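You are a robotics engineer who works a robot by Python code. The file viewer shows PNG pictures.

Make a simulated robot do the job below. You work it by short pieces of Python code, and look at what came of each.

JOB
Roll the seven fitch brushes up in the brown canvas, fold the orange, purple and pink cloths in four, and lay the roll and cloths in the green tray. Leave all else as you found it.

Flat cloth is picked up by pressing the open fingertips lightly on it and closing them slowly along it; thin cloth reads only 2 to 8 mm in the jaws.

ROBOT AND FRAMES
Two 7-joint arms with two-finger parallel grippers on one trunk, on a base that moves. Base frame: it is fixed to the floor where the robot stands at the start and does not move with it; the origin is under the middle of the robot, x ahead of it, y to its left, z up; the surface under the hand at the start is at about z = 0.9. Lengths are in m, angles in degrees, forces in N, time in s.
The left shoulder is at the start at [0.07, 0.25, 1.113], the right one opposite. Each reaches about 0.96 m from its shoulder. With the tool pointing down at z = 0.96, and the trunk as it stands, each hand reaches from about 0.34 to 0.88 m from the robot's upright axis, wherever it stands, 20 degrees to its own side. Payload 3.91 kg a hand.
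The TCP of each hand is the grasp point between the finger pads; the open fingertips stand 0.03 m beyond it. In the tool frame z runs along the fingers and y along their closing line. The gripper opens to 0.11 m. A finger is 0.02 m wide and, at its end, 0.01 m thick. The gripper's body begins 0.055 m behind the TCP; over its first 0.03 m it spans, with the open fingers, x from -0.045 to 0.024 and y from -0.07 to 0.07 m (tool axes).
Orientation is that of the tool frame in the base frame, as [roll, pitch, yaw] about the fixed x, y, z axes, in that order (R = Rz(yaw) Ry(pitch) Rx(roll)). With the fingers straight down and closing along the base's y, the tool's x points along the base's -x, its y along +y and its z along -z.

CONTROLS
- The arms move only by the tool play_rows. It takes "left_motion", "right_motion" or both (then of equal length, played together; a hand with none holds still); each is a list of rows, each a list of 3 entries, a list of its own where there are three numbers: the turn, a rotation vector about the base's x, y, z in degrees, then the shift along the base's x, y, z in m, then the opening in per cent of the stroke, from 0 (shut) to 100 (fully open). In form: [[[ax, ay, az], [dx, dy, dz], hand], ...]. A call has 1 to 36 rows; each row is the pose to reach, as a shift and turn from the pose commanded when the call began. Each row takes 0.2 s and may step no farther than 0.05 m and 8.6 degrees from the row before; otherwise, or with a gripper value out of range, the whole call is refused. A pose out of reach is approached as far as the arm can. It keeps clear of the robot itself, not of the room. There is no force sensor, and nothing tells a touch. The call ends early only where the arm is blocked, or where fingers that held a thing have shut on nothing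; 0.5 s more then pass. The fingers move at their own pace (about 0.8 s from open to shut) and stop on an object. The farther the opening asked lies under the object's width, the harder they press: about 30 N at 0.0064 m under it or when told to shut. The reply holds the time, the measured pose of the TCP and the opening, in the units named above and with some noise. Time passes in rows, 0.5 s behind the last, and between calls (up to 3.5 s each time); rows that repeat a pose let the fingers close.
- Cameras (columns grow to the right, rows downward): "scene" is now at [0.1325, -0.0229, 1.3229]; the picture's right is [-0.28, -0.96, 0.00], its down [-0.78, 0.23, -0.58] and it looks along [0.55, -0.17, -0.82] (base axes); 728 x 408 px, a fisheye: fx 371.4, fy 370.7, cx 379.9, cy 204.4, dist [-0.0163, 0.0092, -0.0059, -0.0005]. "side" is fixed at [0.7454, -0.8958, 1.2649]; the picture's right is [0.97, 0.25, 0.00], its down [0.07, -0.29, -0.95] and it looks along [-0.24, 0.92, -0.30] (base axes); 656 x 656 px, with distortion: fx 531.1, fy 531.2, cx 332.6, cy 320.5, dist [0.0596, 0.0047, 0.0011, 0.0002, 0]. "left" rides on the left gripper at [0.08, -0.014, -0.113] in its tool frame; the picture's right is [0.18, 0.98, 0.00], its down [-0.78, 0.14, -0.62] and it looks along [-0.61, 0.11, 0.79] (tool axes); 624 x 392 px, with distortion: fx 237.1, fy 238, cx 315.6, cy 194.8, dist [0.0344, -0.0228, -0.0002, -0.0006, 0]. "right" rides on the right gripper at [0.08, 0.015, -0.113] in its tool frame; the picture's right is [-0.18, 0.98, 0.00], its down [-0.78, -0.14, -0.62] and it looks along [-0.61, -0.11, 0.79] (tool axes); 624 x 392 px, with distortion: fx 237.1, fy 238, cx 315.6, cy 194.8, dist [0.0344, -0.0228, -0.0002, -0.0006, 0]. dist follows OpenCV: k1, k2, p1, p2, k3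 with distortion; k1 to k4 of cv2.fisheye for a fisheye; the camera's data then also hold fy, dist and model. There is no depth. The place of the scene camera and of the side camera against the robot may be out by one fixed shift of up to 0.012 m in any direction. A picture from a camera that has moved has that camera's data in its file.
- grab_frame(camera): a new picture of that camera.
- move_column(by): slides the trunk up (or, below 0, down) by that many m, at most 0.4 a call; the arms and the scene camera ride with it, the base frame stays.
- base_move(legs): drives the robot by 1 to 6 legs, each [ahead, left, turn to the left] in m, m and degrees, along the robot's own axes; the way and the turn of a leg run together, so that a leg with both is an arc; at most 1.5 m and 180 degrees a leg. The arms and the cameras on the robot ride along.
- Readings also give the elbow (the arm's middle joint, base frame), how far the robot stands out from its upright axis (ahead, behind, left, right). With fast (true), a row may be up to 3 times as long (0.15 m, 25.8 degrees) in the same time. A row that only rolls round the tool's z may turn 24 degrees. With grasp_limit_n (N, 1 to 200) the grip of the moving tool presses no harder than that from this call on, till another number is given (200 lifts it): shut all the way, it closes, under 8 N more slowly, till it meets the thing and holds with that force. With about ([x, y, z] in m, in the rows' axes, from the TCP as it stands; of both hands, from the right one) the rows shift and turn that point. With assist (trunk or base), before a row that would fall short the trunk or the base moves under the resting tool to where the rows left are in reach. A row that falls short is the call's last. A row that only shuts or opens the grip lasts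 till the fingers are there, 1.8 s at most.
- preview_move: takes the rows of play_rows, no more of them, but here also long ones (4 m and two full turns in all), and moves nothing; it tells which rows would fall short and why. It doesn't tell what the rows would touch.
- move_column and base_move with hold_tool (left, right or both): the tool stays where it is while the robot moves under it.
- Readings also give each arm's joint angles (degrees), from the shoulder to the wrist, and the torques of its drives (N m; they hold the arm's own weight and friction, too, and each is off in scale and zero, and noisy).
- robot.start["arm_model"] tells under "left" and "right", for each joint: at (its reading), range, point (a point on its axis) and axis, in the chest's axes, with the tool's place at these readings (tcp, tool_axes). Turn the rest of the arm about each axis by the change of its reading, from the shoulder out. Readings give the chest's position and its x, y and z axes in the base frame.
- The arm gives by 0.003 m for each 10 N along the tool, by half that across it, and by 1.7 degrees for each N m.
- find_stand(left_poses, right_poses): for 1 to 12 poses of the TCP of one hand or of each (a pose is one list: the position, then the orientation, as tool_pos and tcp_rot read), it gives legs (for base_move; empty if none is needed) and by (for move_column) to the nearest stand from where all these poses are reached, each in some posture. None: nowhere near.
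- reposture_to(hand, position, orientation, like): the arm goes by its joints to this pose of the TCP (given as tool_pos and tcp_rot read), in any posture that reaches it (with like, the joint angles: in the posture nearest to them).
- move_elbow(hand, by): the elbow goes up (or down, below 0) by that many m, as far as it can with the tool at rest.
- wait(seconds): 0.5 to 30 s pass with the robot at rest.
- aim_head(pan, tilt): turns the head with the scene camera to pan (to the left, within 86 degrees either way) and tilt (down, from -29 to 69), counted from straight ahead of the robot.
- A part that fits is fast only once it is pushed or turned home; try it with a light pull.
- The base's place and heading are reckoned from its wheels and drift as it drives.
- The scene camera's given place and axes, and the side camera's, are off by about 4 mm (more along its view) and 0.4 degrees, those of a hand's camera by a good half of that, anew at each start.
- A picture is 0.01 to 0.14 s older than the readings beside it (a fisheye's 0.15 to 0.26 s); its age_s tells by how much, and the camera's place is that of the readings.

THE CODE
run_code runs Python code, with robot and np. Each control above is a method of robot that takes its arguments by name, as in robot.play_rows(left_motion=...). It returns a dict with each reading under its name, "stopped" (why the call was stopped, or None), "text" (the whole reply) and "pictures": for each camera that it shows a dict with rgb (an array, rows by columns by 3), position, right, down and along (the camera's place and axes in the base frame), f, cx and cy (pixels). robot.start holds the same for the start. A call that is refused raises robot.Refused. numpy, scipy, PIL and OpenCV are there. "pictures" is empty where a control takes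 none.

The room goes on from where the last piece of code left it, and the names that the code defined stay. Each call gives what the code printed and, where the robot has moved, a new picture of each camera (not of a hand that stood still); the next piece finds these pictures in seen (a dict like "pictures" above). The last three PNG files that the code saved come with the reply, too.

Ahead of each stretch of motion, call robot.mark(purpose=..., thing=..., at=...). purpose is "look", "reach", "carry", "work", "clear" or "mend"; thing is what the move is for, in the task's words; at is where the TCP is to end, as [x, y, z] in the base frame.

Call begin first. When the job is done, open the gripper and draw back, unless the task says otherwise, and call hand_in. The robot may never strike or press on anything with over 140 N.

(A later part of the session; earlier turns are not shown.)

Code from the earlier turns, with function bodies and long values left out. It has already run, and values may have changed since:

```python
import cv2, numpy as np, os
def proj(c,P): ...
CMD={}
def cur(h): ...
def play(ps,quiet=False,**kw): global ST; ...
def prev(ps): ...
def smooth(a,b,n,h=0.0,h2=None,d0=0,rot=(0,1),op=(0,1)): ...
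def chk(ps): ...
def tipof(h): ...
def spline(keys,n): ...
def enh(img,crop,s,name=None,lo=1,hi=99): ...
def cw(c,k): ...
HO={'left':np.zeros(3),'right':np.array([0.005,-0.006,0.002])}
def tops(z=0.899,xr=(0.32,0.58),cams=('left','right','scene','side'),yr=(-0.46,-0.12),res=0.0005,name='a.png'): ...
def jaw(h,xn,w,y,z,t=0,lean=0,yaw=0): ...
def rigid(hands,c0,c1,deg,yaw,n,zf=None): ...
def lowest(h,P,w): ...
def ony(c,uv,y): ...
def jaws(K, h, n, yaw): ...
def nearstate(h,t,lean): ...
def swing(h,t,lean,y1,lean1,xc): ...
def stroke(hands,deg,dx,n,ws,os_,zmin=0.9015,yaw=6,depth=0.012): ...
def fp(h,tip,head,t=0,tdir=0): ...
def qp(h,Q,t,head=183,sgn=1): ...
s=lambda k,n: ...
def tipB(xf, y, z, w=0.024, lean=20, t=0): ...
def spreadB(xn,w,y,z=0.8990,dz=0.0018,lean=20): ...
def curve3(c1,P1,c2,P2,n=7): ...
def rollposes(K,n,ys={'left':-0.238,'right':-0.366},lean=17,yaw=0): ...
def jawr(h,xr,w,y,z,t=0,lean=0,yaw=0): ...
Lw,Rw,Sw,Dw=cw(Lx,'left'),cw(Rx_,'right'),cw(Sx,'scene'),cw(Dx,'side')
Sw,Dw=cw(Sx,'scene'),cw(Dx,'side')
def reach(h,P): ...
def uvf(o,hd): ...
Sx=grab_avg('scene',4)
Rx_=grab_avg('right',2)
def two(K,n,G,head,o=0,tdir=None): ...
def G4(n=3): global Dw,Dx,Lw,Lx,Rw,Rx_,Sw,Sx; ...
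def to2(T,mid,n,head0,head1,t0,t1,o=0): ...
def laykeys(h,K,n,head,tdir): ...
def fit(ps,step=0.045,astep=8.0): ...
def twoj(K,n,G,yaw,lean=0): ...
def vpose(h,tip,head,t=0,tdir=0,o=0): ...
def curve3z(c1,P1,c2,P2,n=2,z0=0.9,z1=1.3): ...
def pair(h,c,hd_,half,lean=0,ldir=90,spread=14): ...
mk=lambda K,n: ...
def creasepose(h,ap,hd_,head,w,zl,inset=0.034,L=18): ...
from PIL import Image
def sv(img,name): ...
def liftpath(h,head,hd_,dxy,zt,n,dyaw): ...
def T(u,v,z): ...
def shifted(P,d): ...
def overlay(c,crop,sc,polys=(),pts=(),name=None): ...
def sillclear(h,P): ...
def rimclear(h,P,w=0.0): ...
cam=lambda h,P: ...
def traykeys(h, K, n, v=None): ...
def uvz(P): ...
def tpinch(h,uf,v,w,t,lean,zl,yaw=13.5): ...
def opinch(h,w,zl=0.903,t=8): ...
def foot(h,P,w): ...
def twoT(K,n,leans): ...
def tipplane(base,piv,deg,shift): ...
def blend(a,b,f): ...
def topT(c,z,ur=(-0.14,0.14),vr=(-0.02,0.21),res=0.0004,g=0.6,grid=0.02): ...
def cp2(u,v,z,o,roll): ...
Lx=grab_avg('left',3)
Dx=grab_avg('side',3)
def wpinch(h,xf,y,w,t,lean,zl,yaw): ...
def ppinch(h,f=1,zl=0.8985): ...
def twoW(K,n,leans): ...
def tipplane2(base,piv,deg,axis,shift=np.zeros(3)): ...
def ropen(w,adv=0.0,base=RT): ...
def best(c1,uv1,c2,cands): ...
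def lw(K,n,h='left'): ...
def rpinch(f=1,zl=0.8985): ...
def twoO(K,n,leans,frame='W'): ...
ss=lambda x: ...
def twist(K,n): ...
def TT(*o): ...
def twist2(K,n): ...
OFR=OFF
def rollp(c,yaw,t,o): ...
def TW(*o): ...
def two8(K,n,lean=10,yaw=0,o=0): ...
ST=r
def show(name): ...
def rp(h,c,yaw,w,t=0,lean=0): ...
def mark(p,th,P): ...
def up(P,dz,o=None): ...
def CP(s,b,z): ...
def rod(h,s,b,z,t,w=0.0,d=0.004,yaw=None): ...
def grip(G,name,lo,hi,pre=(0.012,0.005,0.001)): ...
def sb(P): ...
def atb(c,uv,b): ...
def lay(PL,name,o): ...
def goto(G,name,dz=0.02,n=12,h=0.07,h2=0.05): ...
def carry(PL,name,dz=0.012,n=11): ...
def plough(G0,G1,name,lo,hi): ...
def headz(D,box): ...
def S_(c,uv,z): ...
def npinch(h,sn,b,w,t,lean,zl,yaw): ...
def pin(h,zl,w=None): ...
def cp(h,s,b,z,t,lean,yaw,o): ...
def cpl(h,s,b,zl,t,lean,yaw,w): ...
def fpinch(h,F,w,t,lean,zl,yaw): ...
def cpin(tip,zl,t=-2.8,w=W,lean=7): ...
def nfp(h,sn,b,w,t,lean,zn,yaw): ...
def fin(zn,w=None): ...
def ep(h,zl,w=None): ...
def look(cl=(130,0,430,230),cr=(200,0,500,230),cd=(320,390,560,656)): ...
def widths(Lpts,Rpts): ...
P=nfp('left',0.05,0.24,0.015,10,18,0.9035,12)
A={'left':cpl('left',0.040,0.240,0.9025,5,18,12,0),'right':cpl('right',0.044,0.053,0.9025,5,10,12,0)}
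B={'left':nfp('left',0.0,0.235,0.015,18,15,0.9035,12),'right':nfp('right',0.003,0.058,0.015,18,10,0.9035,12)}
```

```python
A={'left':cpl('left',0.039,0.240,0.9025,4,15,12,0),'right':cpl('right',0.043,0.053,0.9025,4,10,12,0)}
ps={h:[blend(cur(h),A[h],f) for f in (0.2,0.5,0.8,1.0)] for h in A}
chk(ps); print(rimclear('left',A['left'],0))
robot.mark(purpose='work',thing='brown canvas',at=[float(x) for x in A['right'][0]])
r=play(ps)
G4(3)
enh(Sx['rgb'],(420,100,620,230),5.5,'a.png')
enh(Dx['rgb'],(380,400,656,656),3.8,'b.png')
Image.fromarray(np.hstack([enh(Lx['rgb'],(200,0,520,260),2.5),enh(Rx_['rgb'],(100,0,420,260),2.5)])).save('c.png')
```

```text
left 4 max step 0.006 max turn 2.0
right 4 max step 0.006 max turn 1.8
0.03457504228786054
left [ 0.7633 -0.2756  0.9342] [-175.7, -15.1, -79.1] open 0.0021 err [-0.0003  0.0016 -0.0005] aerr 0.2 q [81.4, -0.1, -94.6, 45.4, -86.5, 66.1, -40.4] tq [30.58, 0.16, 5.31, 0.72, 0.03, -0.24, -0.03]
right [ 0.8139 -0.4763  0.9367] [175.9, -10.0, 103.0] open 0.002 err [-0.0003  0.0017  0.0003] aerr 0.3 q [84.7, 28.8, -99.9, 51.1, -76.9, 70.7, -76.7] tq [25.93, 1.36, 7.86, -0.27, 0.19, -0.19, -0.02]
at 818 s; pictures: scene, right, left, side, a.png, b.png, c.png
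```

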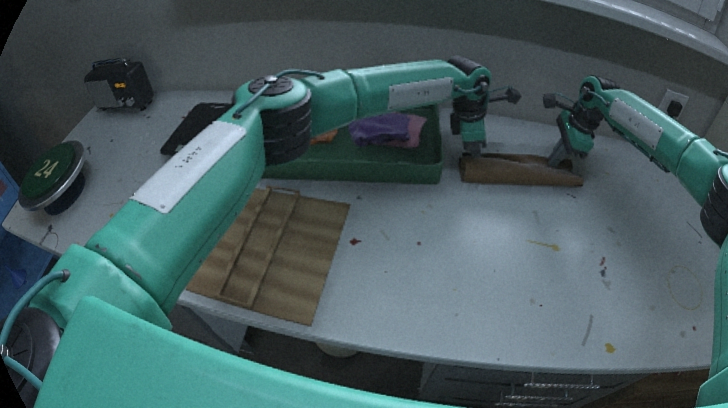

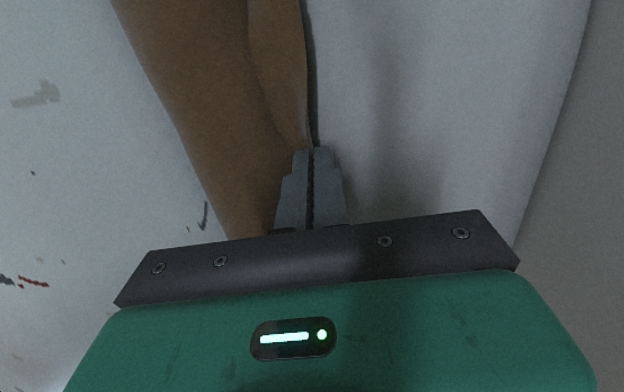

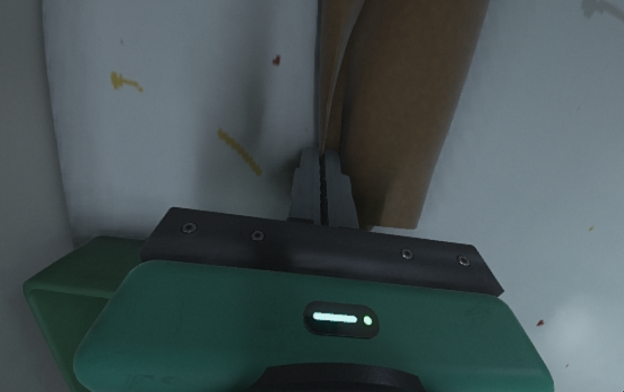

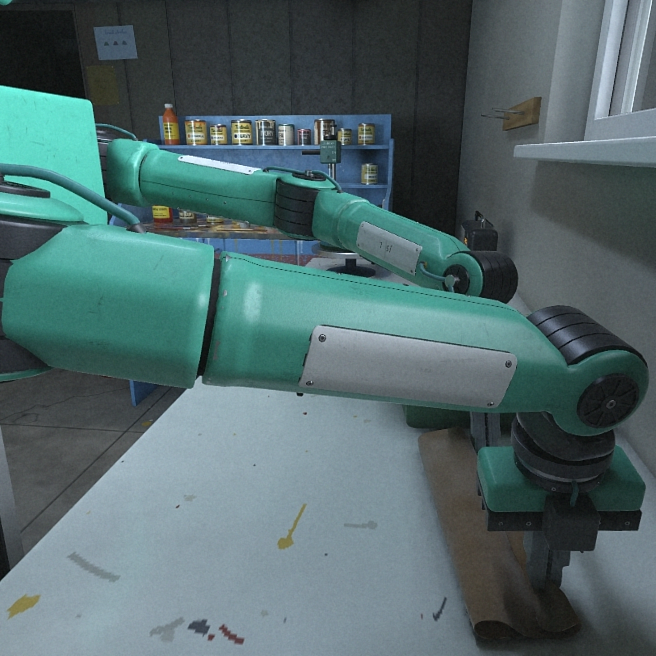

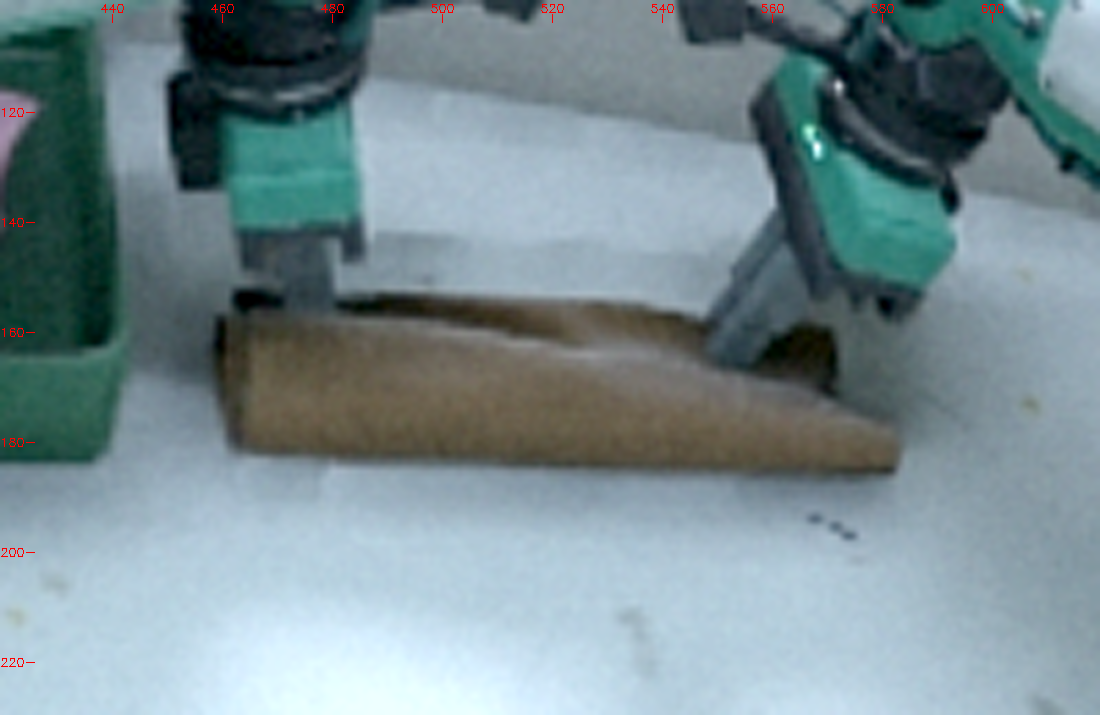

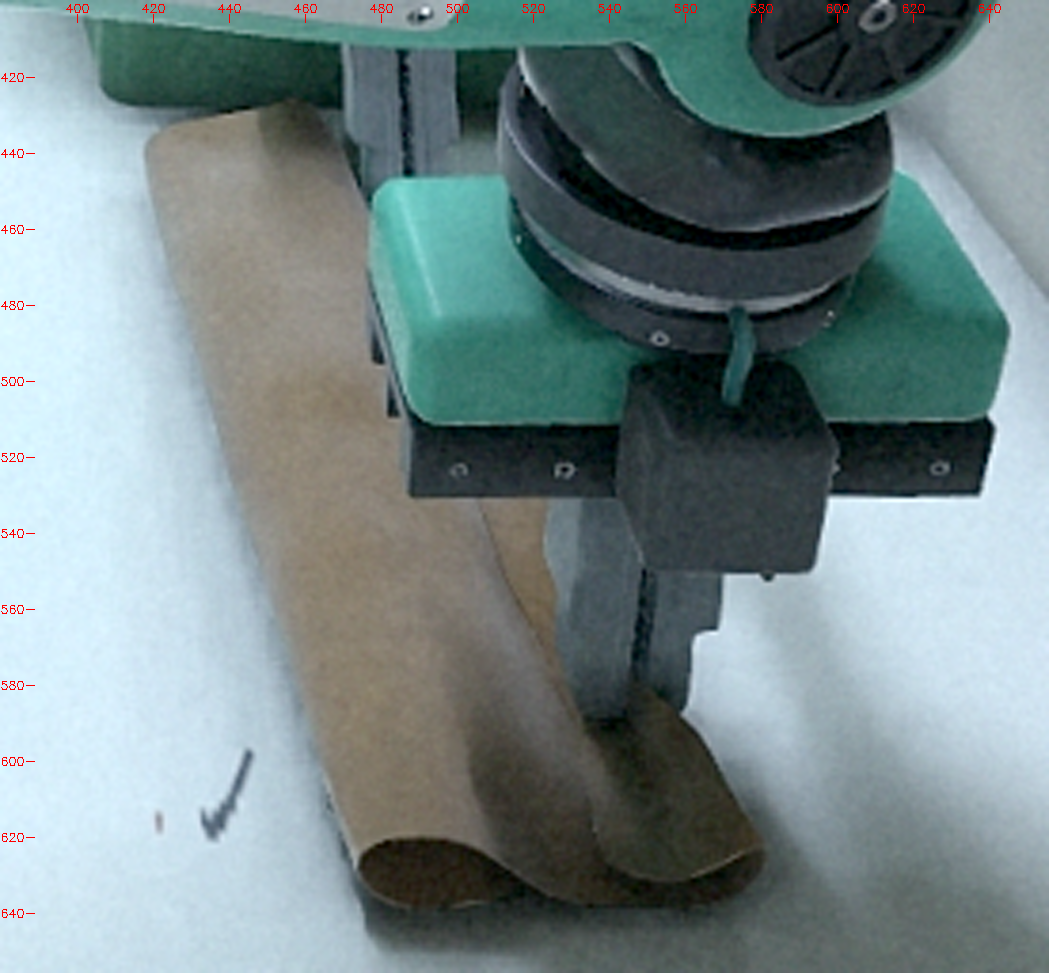

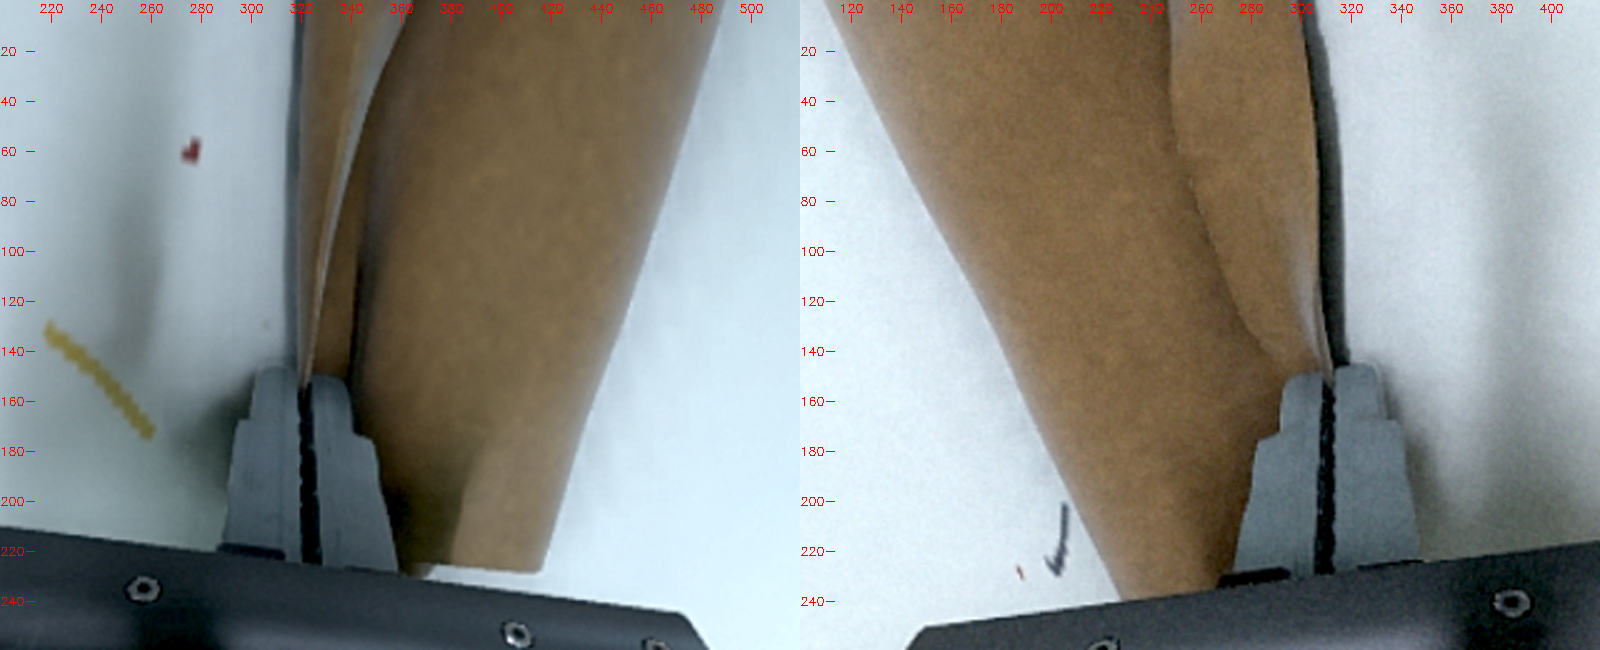

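```python
G4(5)
overlay(Rw,(220,40,360,200),6,pts=[CP(s,b,0.902) for s in (0.04,0.05,0.06,0.07,0.08) for b in (0.07,0.09,0.11,0.13)],name='a.png')
enh(Dx['rgb'],(490,540,600,656),9,'b.png')
overlay(Lw,(280,40,420,200),6,pts=[CP(s,b,0.902) for s in (0.04,0.05,0.06,0.07,0.08) for b in (0.22,0.2,0.18,0.16)],name='c.png')
for uv in [(474,632),(518,634),(530,637),(560,637),(581,625),(540,622)]:
    print(uv,atb(Dw,uv,0.0))
```

```text
(474, 632) [ 0.1196 -0.      0.8954]
(518, 634) [0.0847 0.     0.8942]
(530, 637) [0.075  0.     0.8915]
(560, 637) [0.0516 0.     0.8923]
(581, 625) [0.0366 0.     0.9045]
(540, 622) [ 0.0685 -0.      0.9064]
at 818 s; pictures: a.png, b.png, c.png
```

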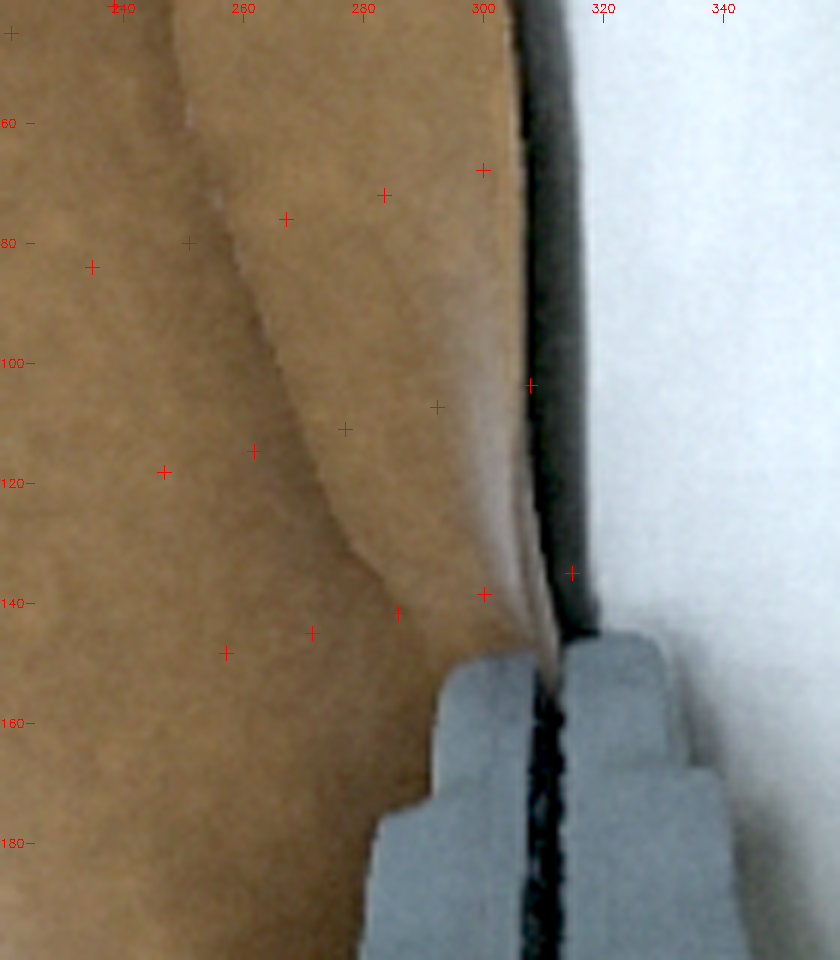

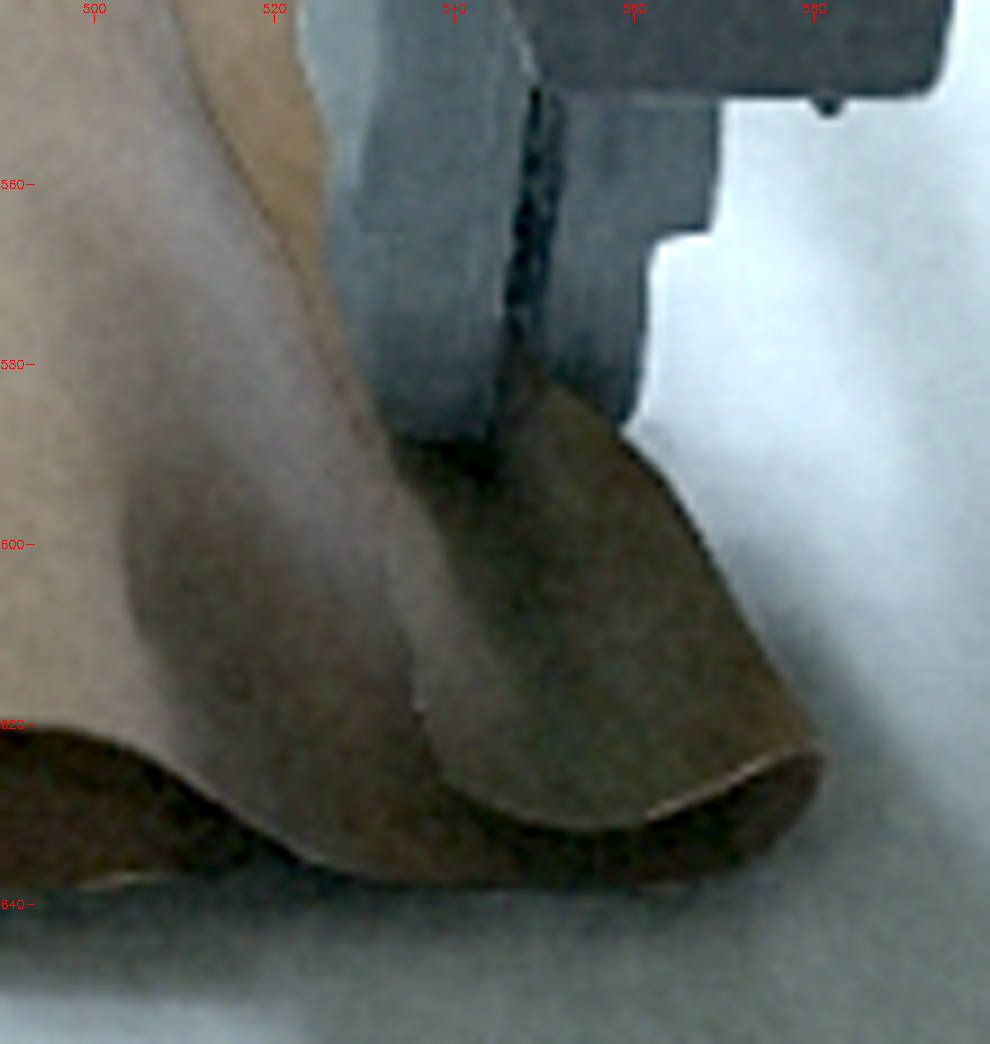

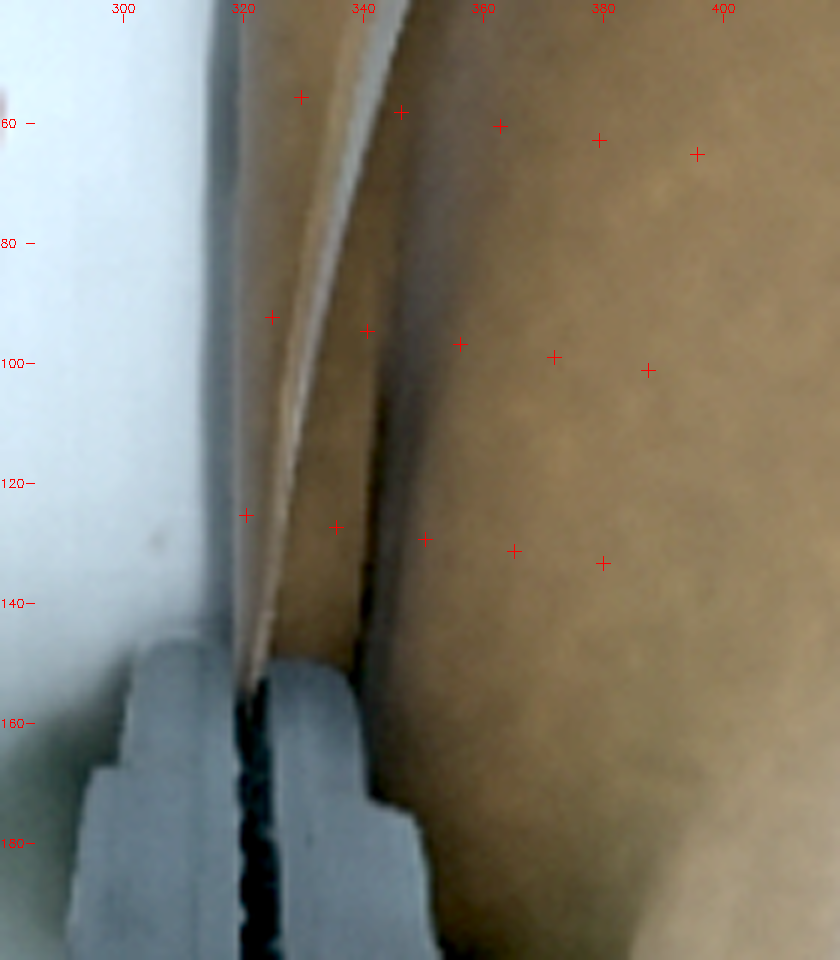

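```python
def strk(h,sn,b,w,t,lean,zl,yaw=12):
    # near finger's inner tip edge at s=sn, lowest point at zl
    s=sn-w/2*np.cos(np.radians(t)); return cpl(h,s,b,zl,t,lean,yaw,w)
ps={}
for h,b,lean,s0,s1 in (('left',0.240,15,0.0455,-0.004),('right',0.053,10,0.0495,-0.012)):
    c=cur(h); L=[(c[0],c[1],12.0)]
    K=spline([[s0,0.013,4,0.9025],[s0-0.25*(s0-s1),0.024,9,0.9022],[s0-0.6*(s0-s1),0.03,14,0.9018],[s1+0.006,0.03,17,0.9018],[s1,0.03,18,0.910]],9)
    L+=[strk(h,k[0],b,k[1],k[2],lean,k[3]) for k in K]
    ps[h]=L
chk(ps); prev(ps)
print([round(min(f(h,P) for P in ps[h]),3) for h in ps for f in (sillclear,lambda h,P:rimclear(h,P,0.03))])
robot.mark(purpose='work',thing='brown canvas',at=[float(x) for x in ps['right'][-1][0]])
r=play(ps)
G4(3)
enh(Sx['rgb'],(420,100,620,230),5.5,'a.png')
enh(Dx['rgb'],(380,400,656,656),3.8,'b.png')
Image.fromarray(np.hstack([enh(Lx['rgb'],(260,0,580,260),2.5),enh(Rx_['rgb'],(50,0,370,260),2.5)])).save('c.png')
```

```text
left 10 max step 0.008 max turn 2.3
right 10 max step 0.010 max turn 2.3
every row is in reach
[0.091, 0.033, 0.058, 0.268]
left [ 0.8116 -0.2625  0.9481] [-161.3, -14.2, -82.6] open 0.0301 err [-0.0006  0.0018  0.0004] aerr 0.2 q [83.0, -0.6, -97.6, 43.9, -94.5, 56.6, -39.5] tq [30.48, -0.54, 5.14, 0.43, 0.01, -0.35, 0.0]
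right [ 0.8738 -0.461   0.95  ] [161.8, -9.7, 105.2] open 0.03 err [-0.0005  0.0011  0.0005] aerr 0.2 q [83.8, 25.5, -97.3, 44.7, -80.2, 59.2, -80.8] tq [27.42, 1.2, 7.06, 0.12, 0.26, -0.44, -0.01]
at 822 s; pictures: scene, right, left, side, a.png, b.png, c.png
```

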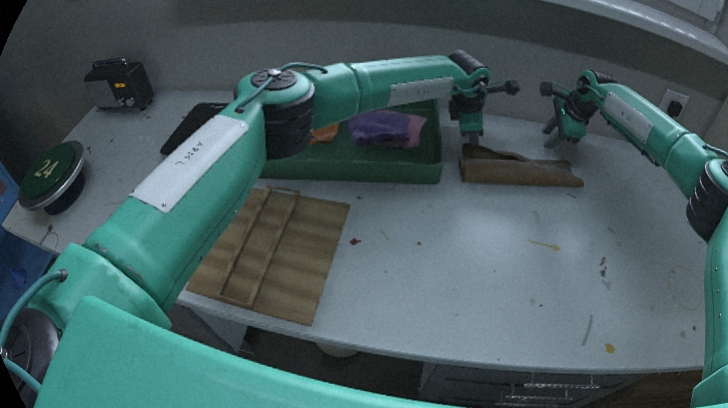

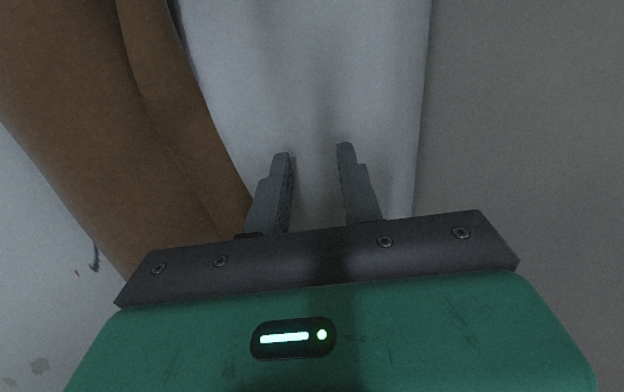

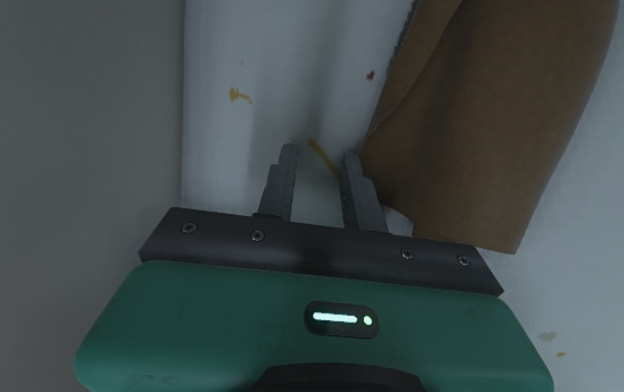

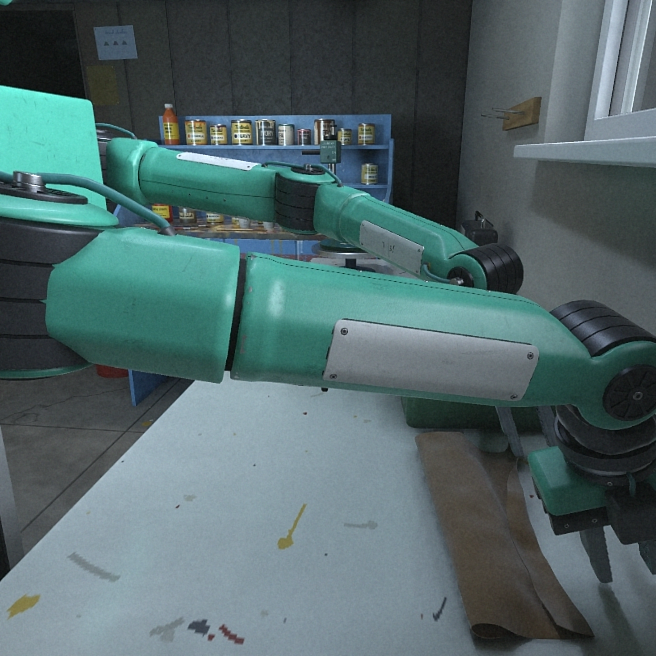

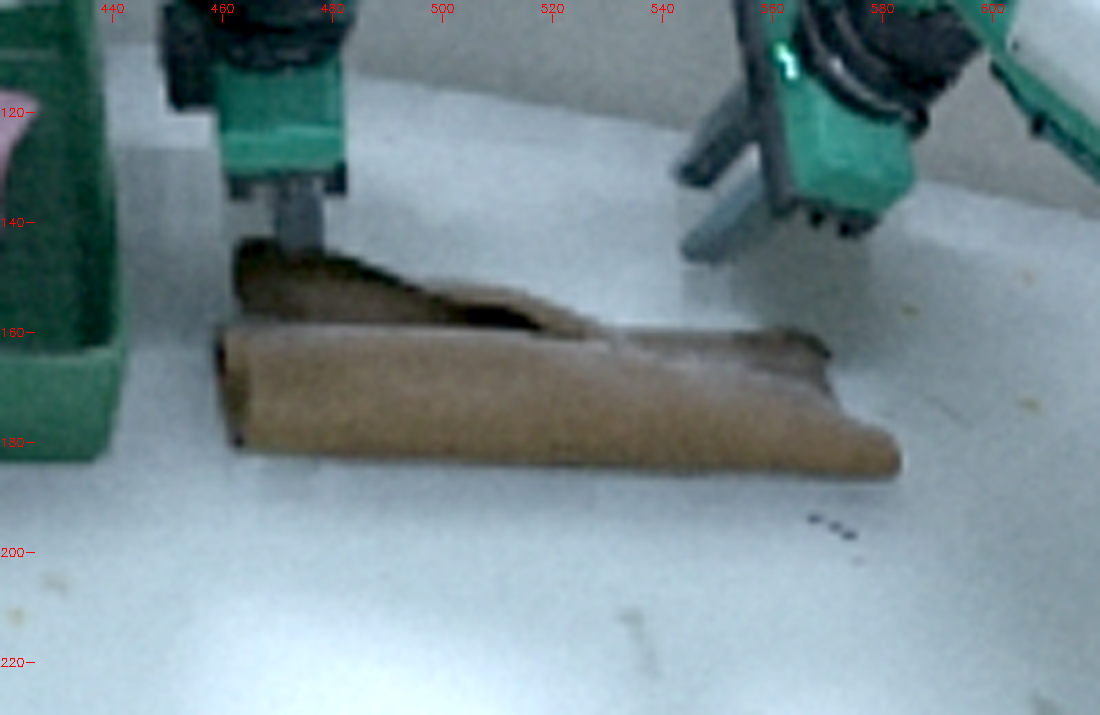

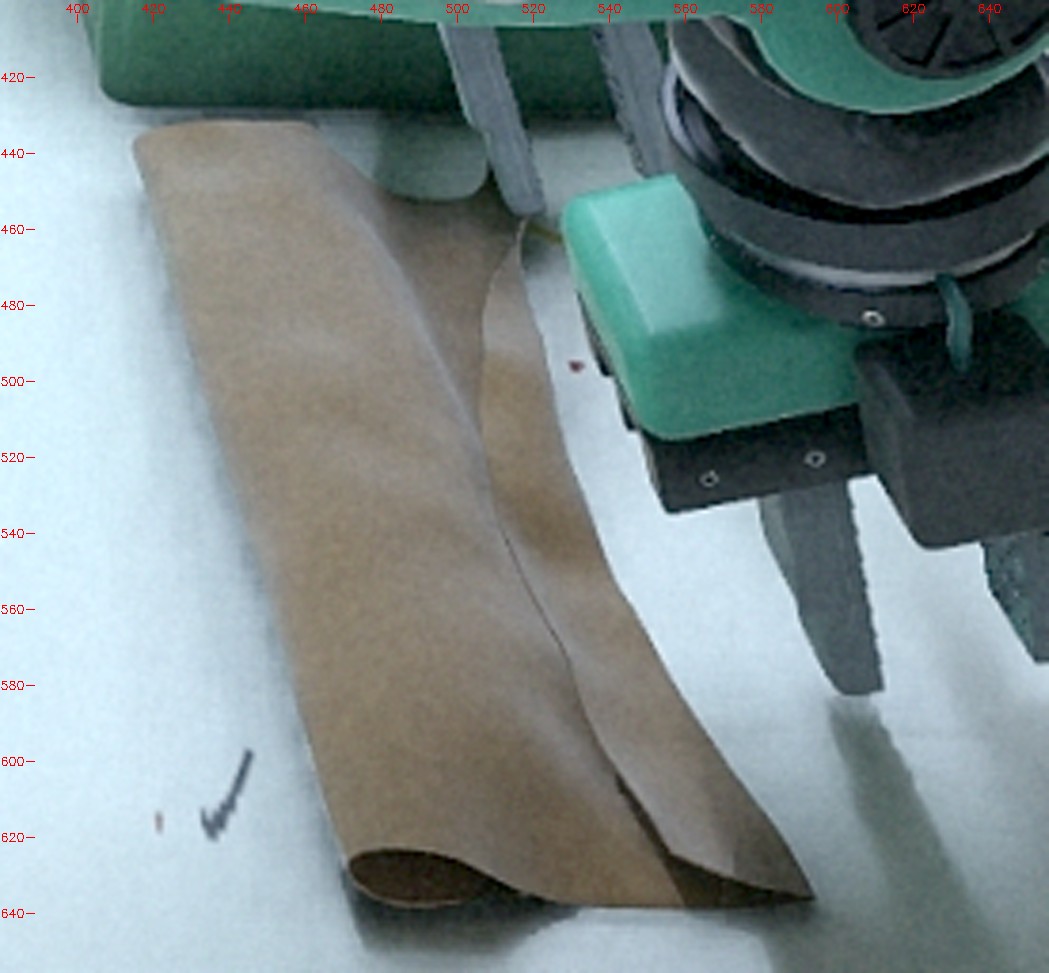

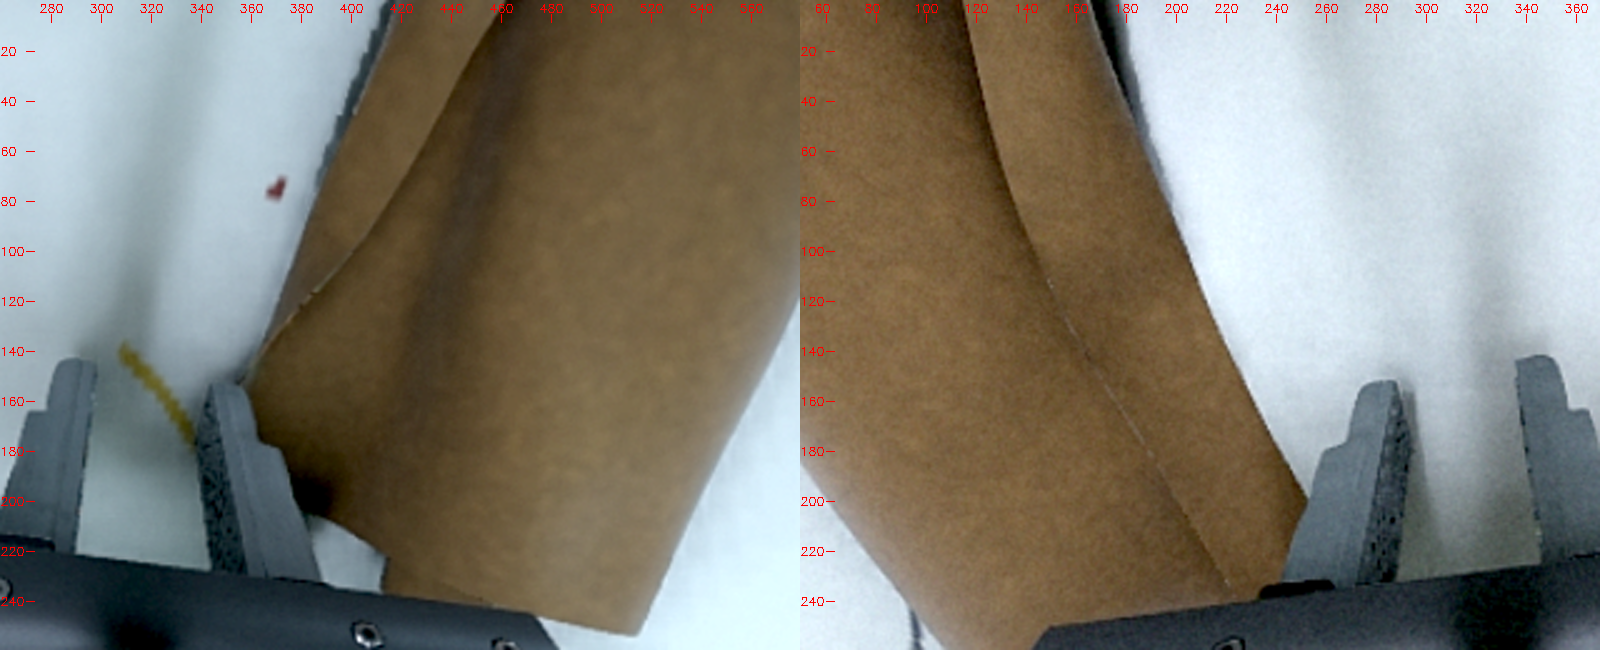

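```python
G4(5)
def topC(c,z,sr=(-0.02,0.16),br=(-0.03,0.32),res=0.0004,g=0.65):
    ss_=np.arange(sr[0],sr[1],res); bb=np.arange(br[1],br[0],-res)
    S,B=np.meshgrid(ss_,bb,indexing='ij')
    o=CP(0,0,z); es=CP(1,0,z)-o; eb=CP(0,1,z)-o
    P=o+S[...,None]*es+B[...,None]*eb
    uv=proj(c,P.reshape(-1,3)).reshape(S.shape+(2,)).astype(np.float32)
    im=cv2.remap(np.asarray(c['rgb']).astype(np.float32),uv[...,0],uv[...,1],cv2.INTER_CUBIC)
    im=(255*np.clip(im/np.percentile(im,99),0,1)**g).astype(np.uint8).copy()
    for s in np.arange(0,sr[1],0.02):
        y=int((s-sr[0])/res); cv2.line(im,(0,y),(12,y),(255,0,0),1); cv2.putText(im,'%.2f'%s,(14,y+4),0,0.4,(255,0,0),1)
        for b in np.arange(0,br[1],0.02): cv2.circle(im,(int((br[1]-b)/res),y),1,(255,255,0),-1)
    for b in np.arange(0,br[1],0.04): cv2.putText(im,'%.2f'%b,(int((br[1]-b)/res)-14,12),0,0.4,(255,0,0),1)
    return im
Image.fromarray(np.vstack([topC(c,0.902) for c in (Lw,Rw)])).save('a.png')
Image.fromarray(np.vstack([topC(c,0.902) for c in (Sw,Dw)])).save('b.png')
```

```text
at 822 s; pictures: a.png, b.png
```

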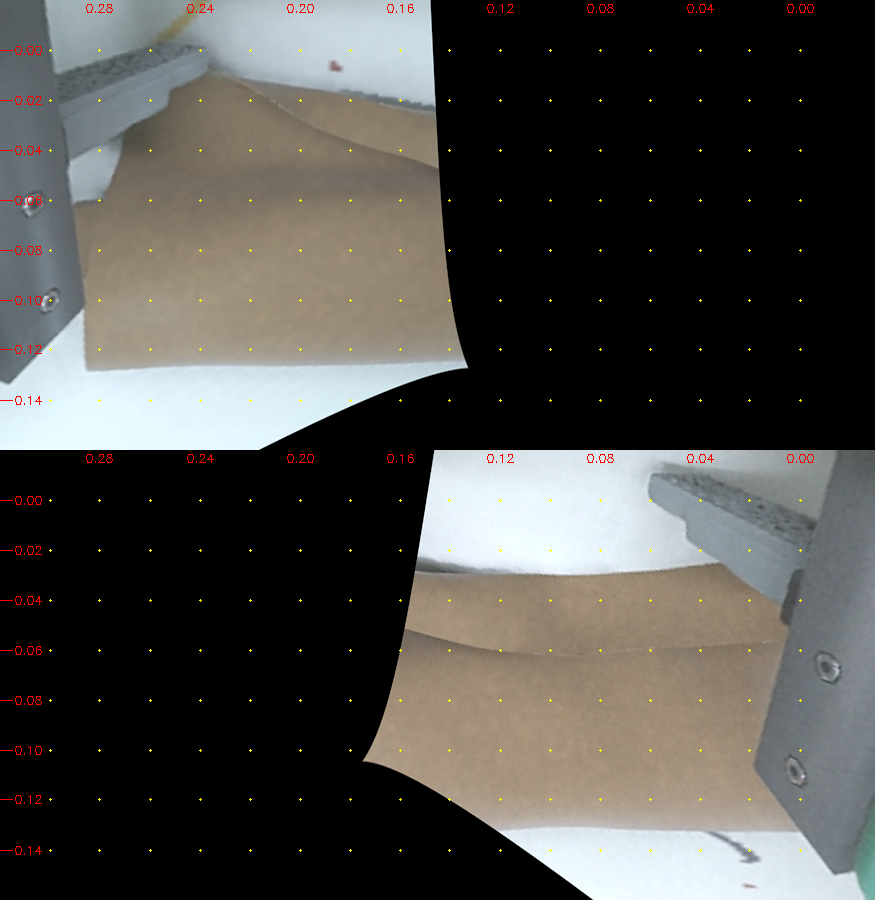

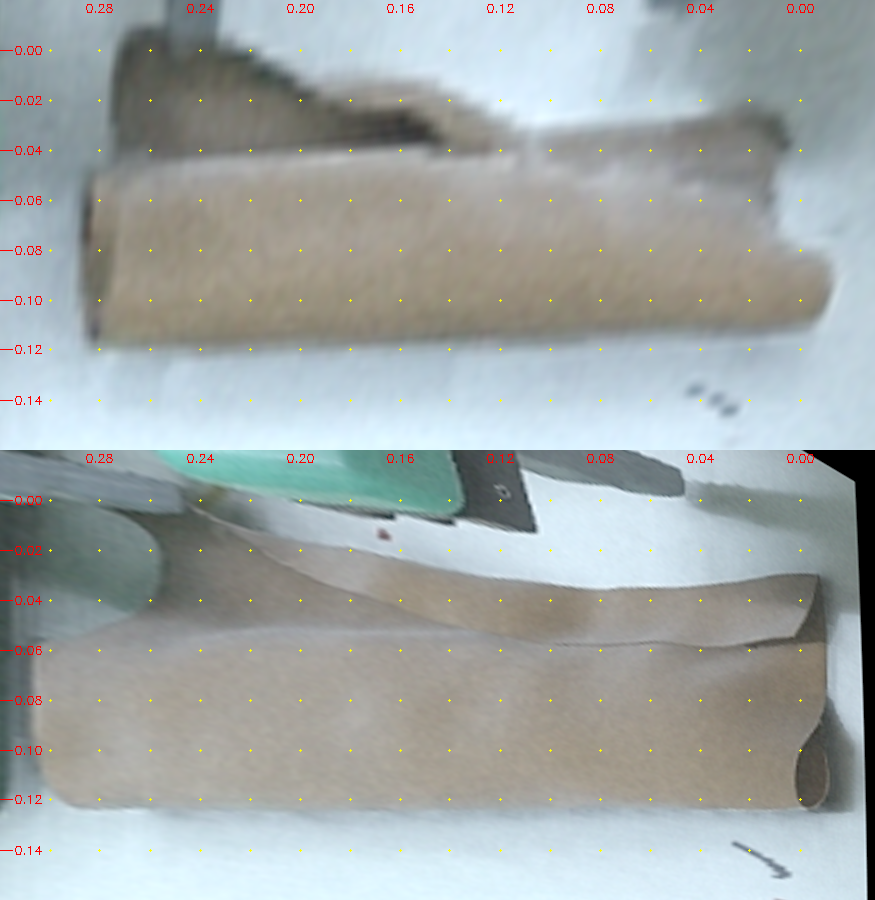

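```python
WG=0.086
Gp={'left':cpl('left',0.0855,0.2125,0.9005,0,17,14.0,WG),'right':cpl('right',0.087,0.0775,0.9005,0,17,14.0,WG)}
Hv={h:up(Gp[h],0.036) for h in Gp}
ps={h:smooth(cur(h),Hv[h],9,h=0.05,h2=0.018,rot=(0.1,0.9),op=(0.2,0.8)) for h in Gp}
ps=fit(ps); chk(ps); prev(ps)
print('cam gap',min(np.linalg.norm(cam('left',a)-cam('right',b)) for a,b in zip(ps['left'],ps['right'])))
for h in ps:
    print(h,[ (round(sb(foot(h,P,P[2]*0.0011)[1 if h=='left' else 0][0])[0],3),lowest(h,P,P[2]*0.0011)[0]) for P in ps[h]])
    print(round(min(sillclear(h,P) for P in ps[h]),3),round(min(rimclear(h,P,P[2]*0.0011) for P in ps[h]),3))
```

```text
left 9 max step 0.020 max turn 2.5
right 9 max step 0.021 max turn 2.7
every row is in reach
cam gap 0.06561828538849665
left [(np.float64(-0.005), 0.9199), (np.float64(-0.001), 0.9341), (np.float64(0.014), 0.9473), (np.float64(0.039), 0.9523), (np.float64(0.065), 0.9529), (np.float64(0.09), 0.952), (np.float64(0.112), 0.9502), (np.float64(0.126), 0.9458), (np.float64(0.128), 0.9365)]
0.062 0.045
right [(np.float64(-0.012), 0.9204), (np.float64(-0.008), 0.9351), (np.float64(0.01), 0.9479), (np.float64(0.035), 0.9523), (np.float64(0.062), 0.9528), (np.float64(0.089), 0.952), (np.float64(0.113), 0.9502), (np.float64(0.128), 0.9461), (np.float64(0.13), 0.9365)]
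0.019 0.248
at 822 s; pictures: scene, side
```

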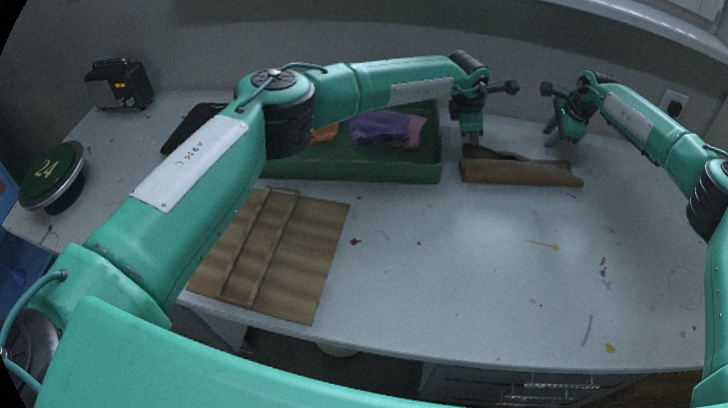

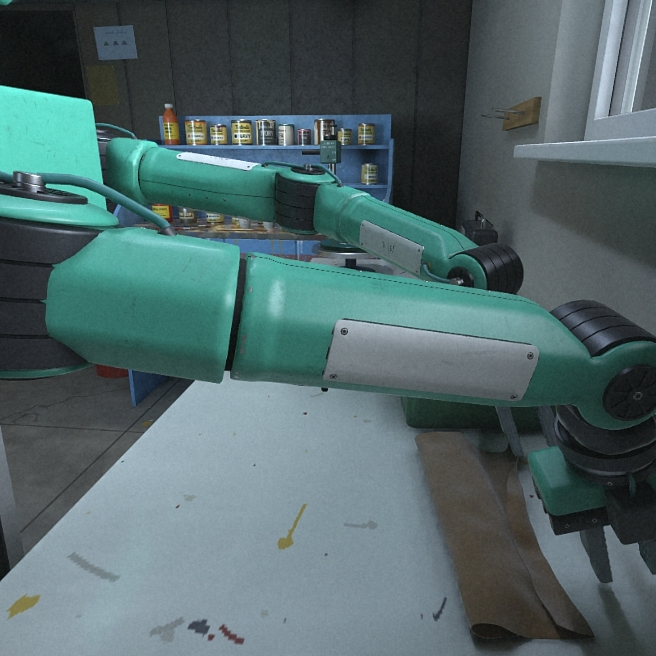

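```python
ps={}
for h,b0,b1,l0,s1 in (('left',0.240,0.2125,15,0.0855),('right',0.053,0.0775,10,0.087)):
    s0=sb(tipof(h)-HO[h])[0]
    keys=[[s0,b0,0.910,18,l0,12,0.03],[s0+0.012,b0+0.1*(b1-b0),0.931,15,l0+0.2*(17-l0),12.3,0.036],[s0+0.05,b0+0.55*(b1-b0),0.943,8,l0+0.6*(17-l0),13,0.064],[s1-0.008,b0+0.95*(b1-b0),0.943,1.5,17,13.8,WG],[s1,b1,0.9365,0,17,14,WG]]
    ps[h]=[cpl(h,*k) for k in spline(keys,8)]
chk(ps)
cg=min(np.linalg.norm(cam('left',a)-cam('right',b)) for a,b in zip(ps['left'],ps['right'])); print('cam gap',cg)
sc=min(sillclear(h,P) for h in ps for P in ps[h]); print(sc)
for h in ps: print(h,[ (float(round(sb(foot(h,P,P[2]*0.0011)[1 if h=='left' else 0][0])[0],3)),lowest(h,P,P[2]*0.0011)[0]) for P in ps[h]])
assert sc>0.025 and cg>0.06
robot.mark(purpose='reach',thing='the roll (fitch brushes in brown canvas)',at=[float(x) for x in Gp['right'][0]])
r=play(ps)
G4(4)
for c,nm in((Lw,'a.png'),(Rw,'b.png')):
    overlay(c,(150,0,480,260),3.4,polys=[q for h in Gp for q in foot(h,Gp[h],WG)],name=nm)
overlay(Dw,(380,400,656,656),3.8,polys=[q for h in Gp for q in foot(h,Gp[h],WG)],name='c.png');
```

```text
left 8 max step 0.025 max turn 3.9
right 8 max step 0.030 max turn 4.2
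cam gap 0.06561828538849665
0.030889849823272114
left [(-0.001, 0.9218), (0.01, 0.931), (0.032, 0.9389), (0.063, 0.943), (0.097, 0.943), (0.12, 0.943), (0.126, 0.941), (0.128, 0.9365)]
right [(-0.008, 0.9218), (0.003, 0.931), (0.025, 0.9389), (0.055, 0.943), (0.094, 0.943), (0.122, 0.943), (0.128, 0.941), (0.13, 0.9365)]
left [ 0.7262 -0.3127  0.9684] [179.9, -17.0, -76.0] open 0.086 err [-0.0007  0.0015  0.0003] aerr 0.1 q [83.4, 1.1, -93.1, 54.1, -84.9, 68.6, -30.9] tq [29.54, 0.04, 6.51, 1.03, 0.07, -0.3, 0.02]
right [ 0.7677 -0.4665  0.9704] [179.7, -16.9, 104.1] open 0.0865 err [-0.0008  0.0018  0.0003] aerr 0.3 q [85.5, 34.9, -95.9, 62.1, -73.1, 75.2, -74.1] tq [25.02, 0.8, 9.1, -0.31, 0.52, -0.14, -0.09]
at 824 s; pictures: scene, right, left, side, a.png, b.png, c.png
```

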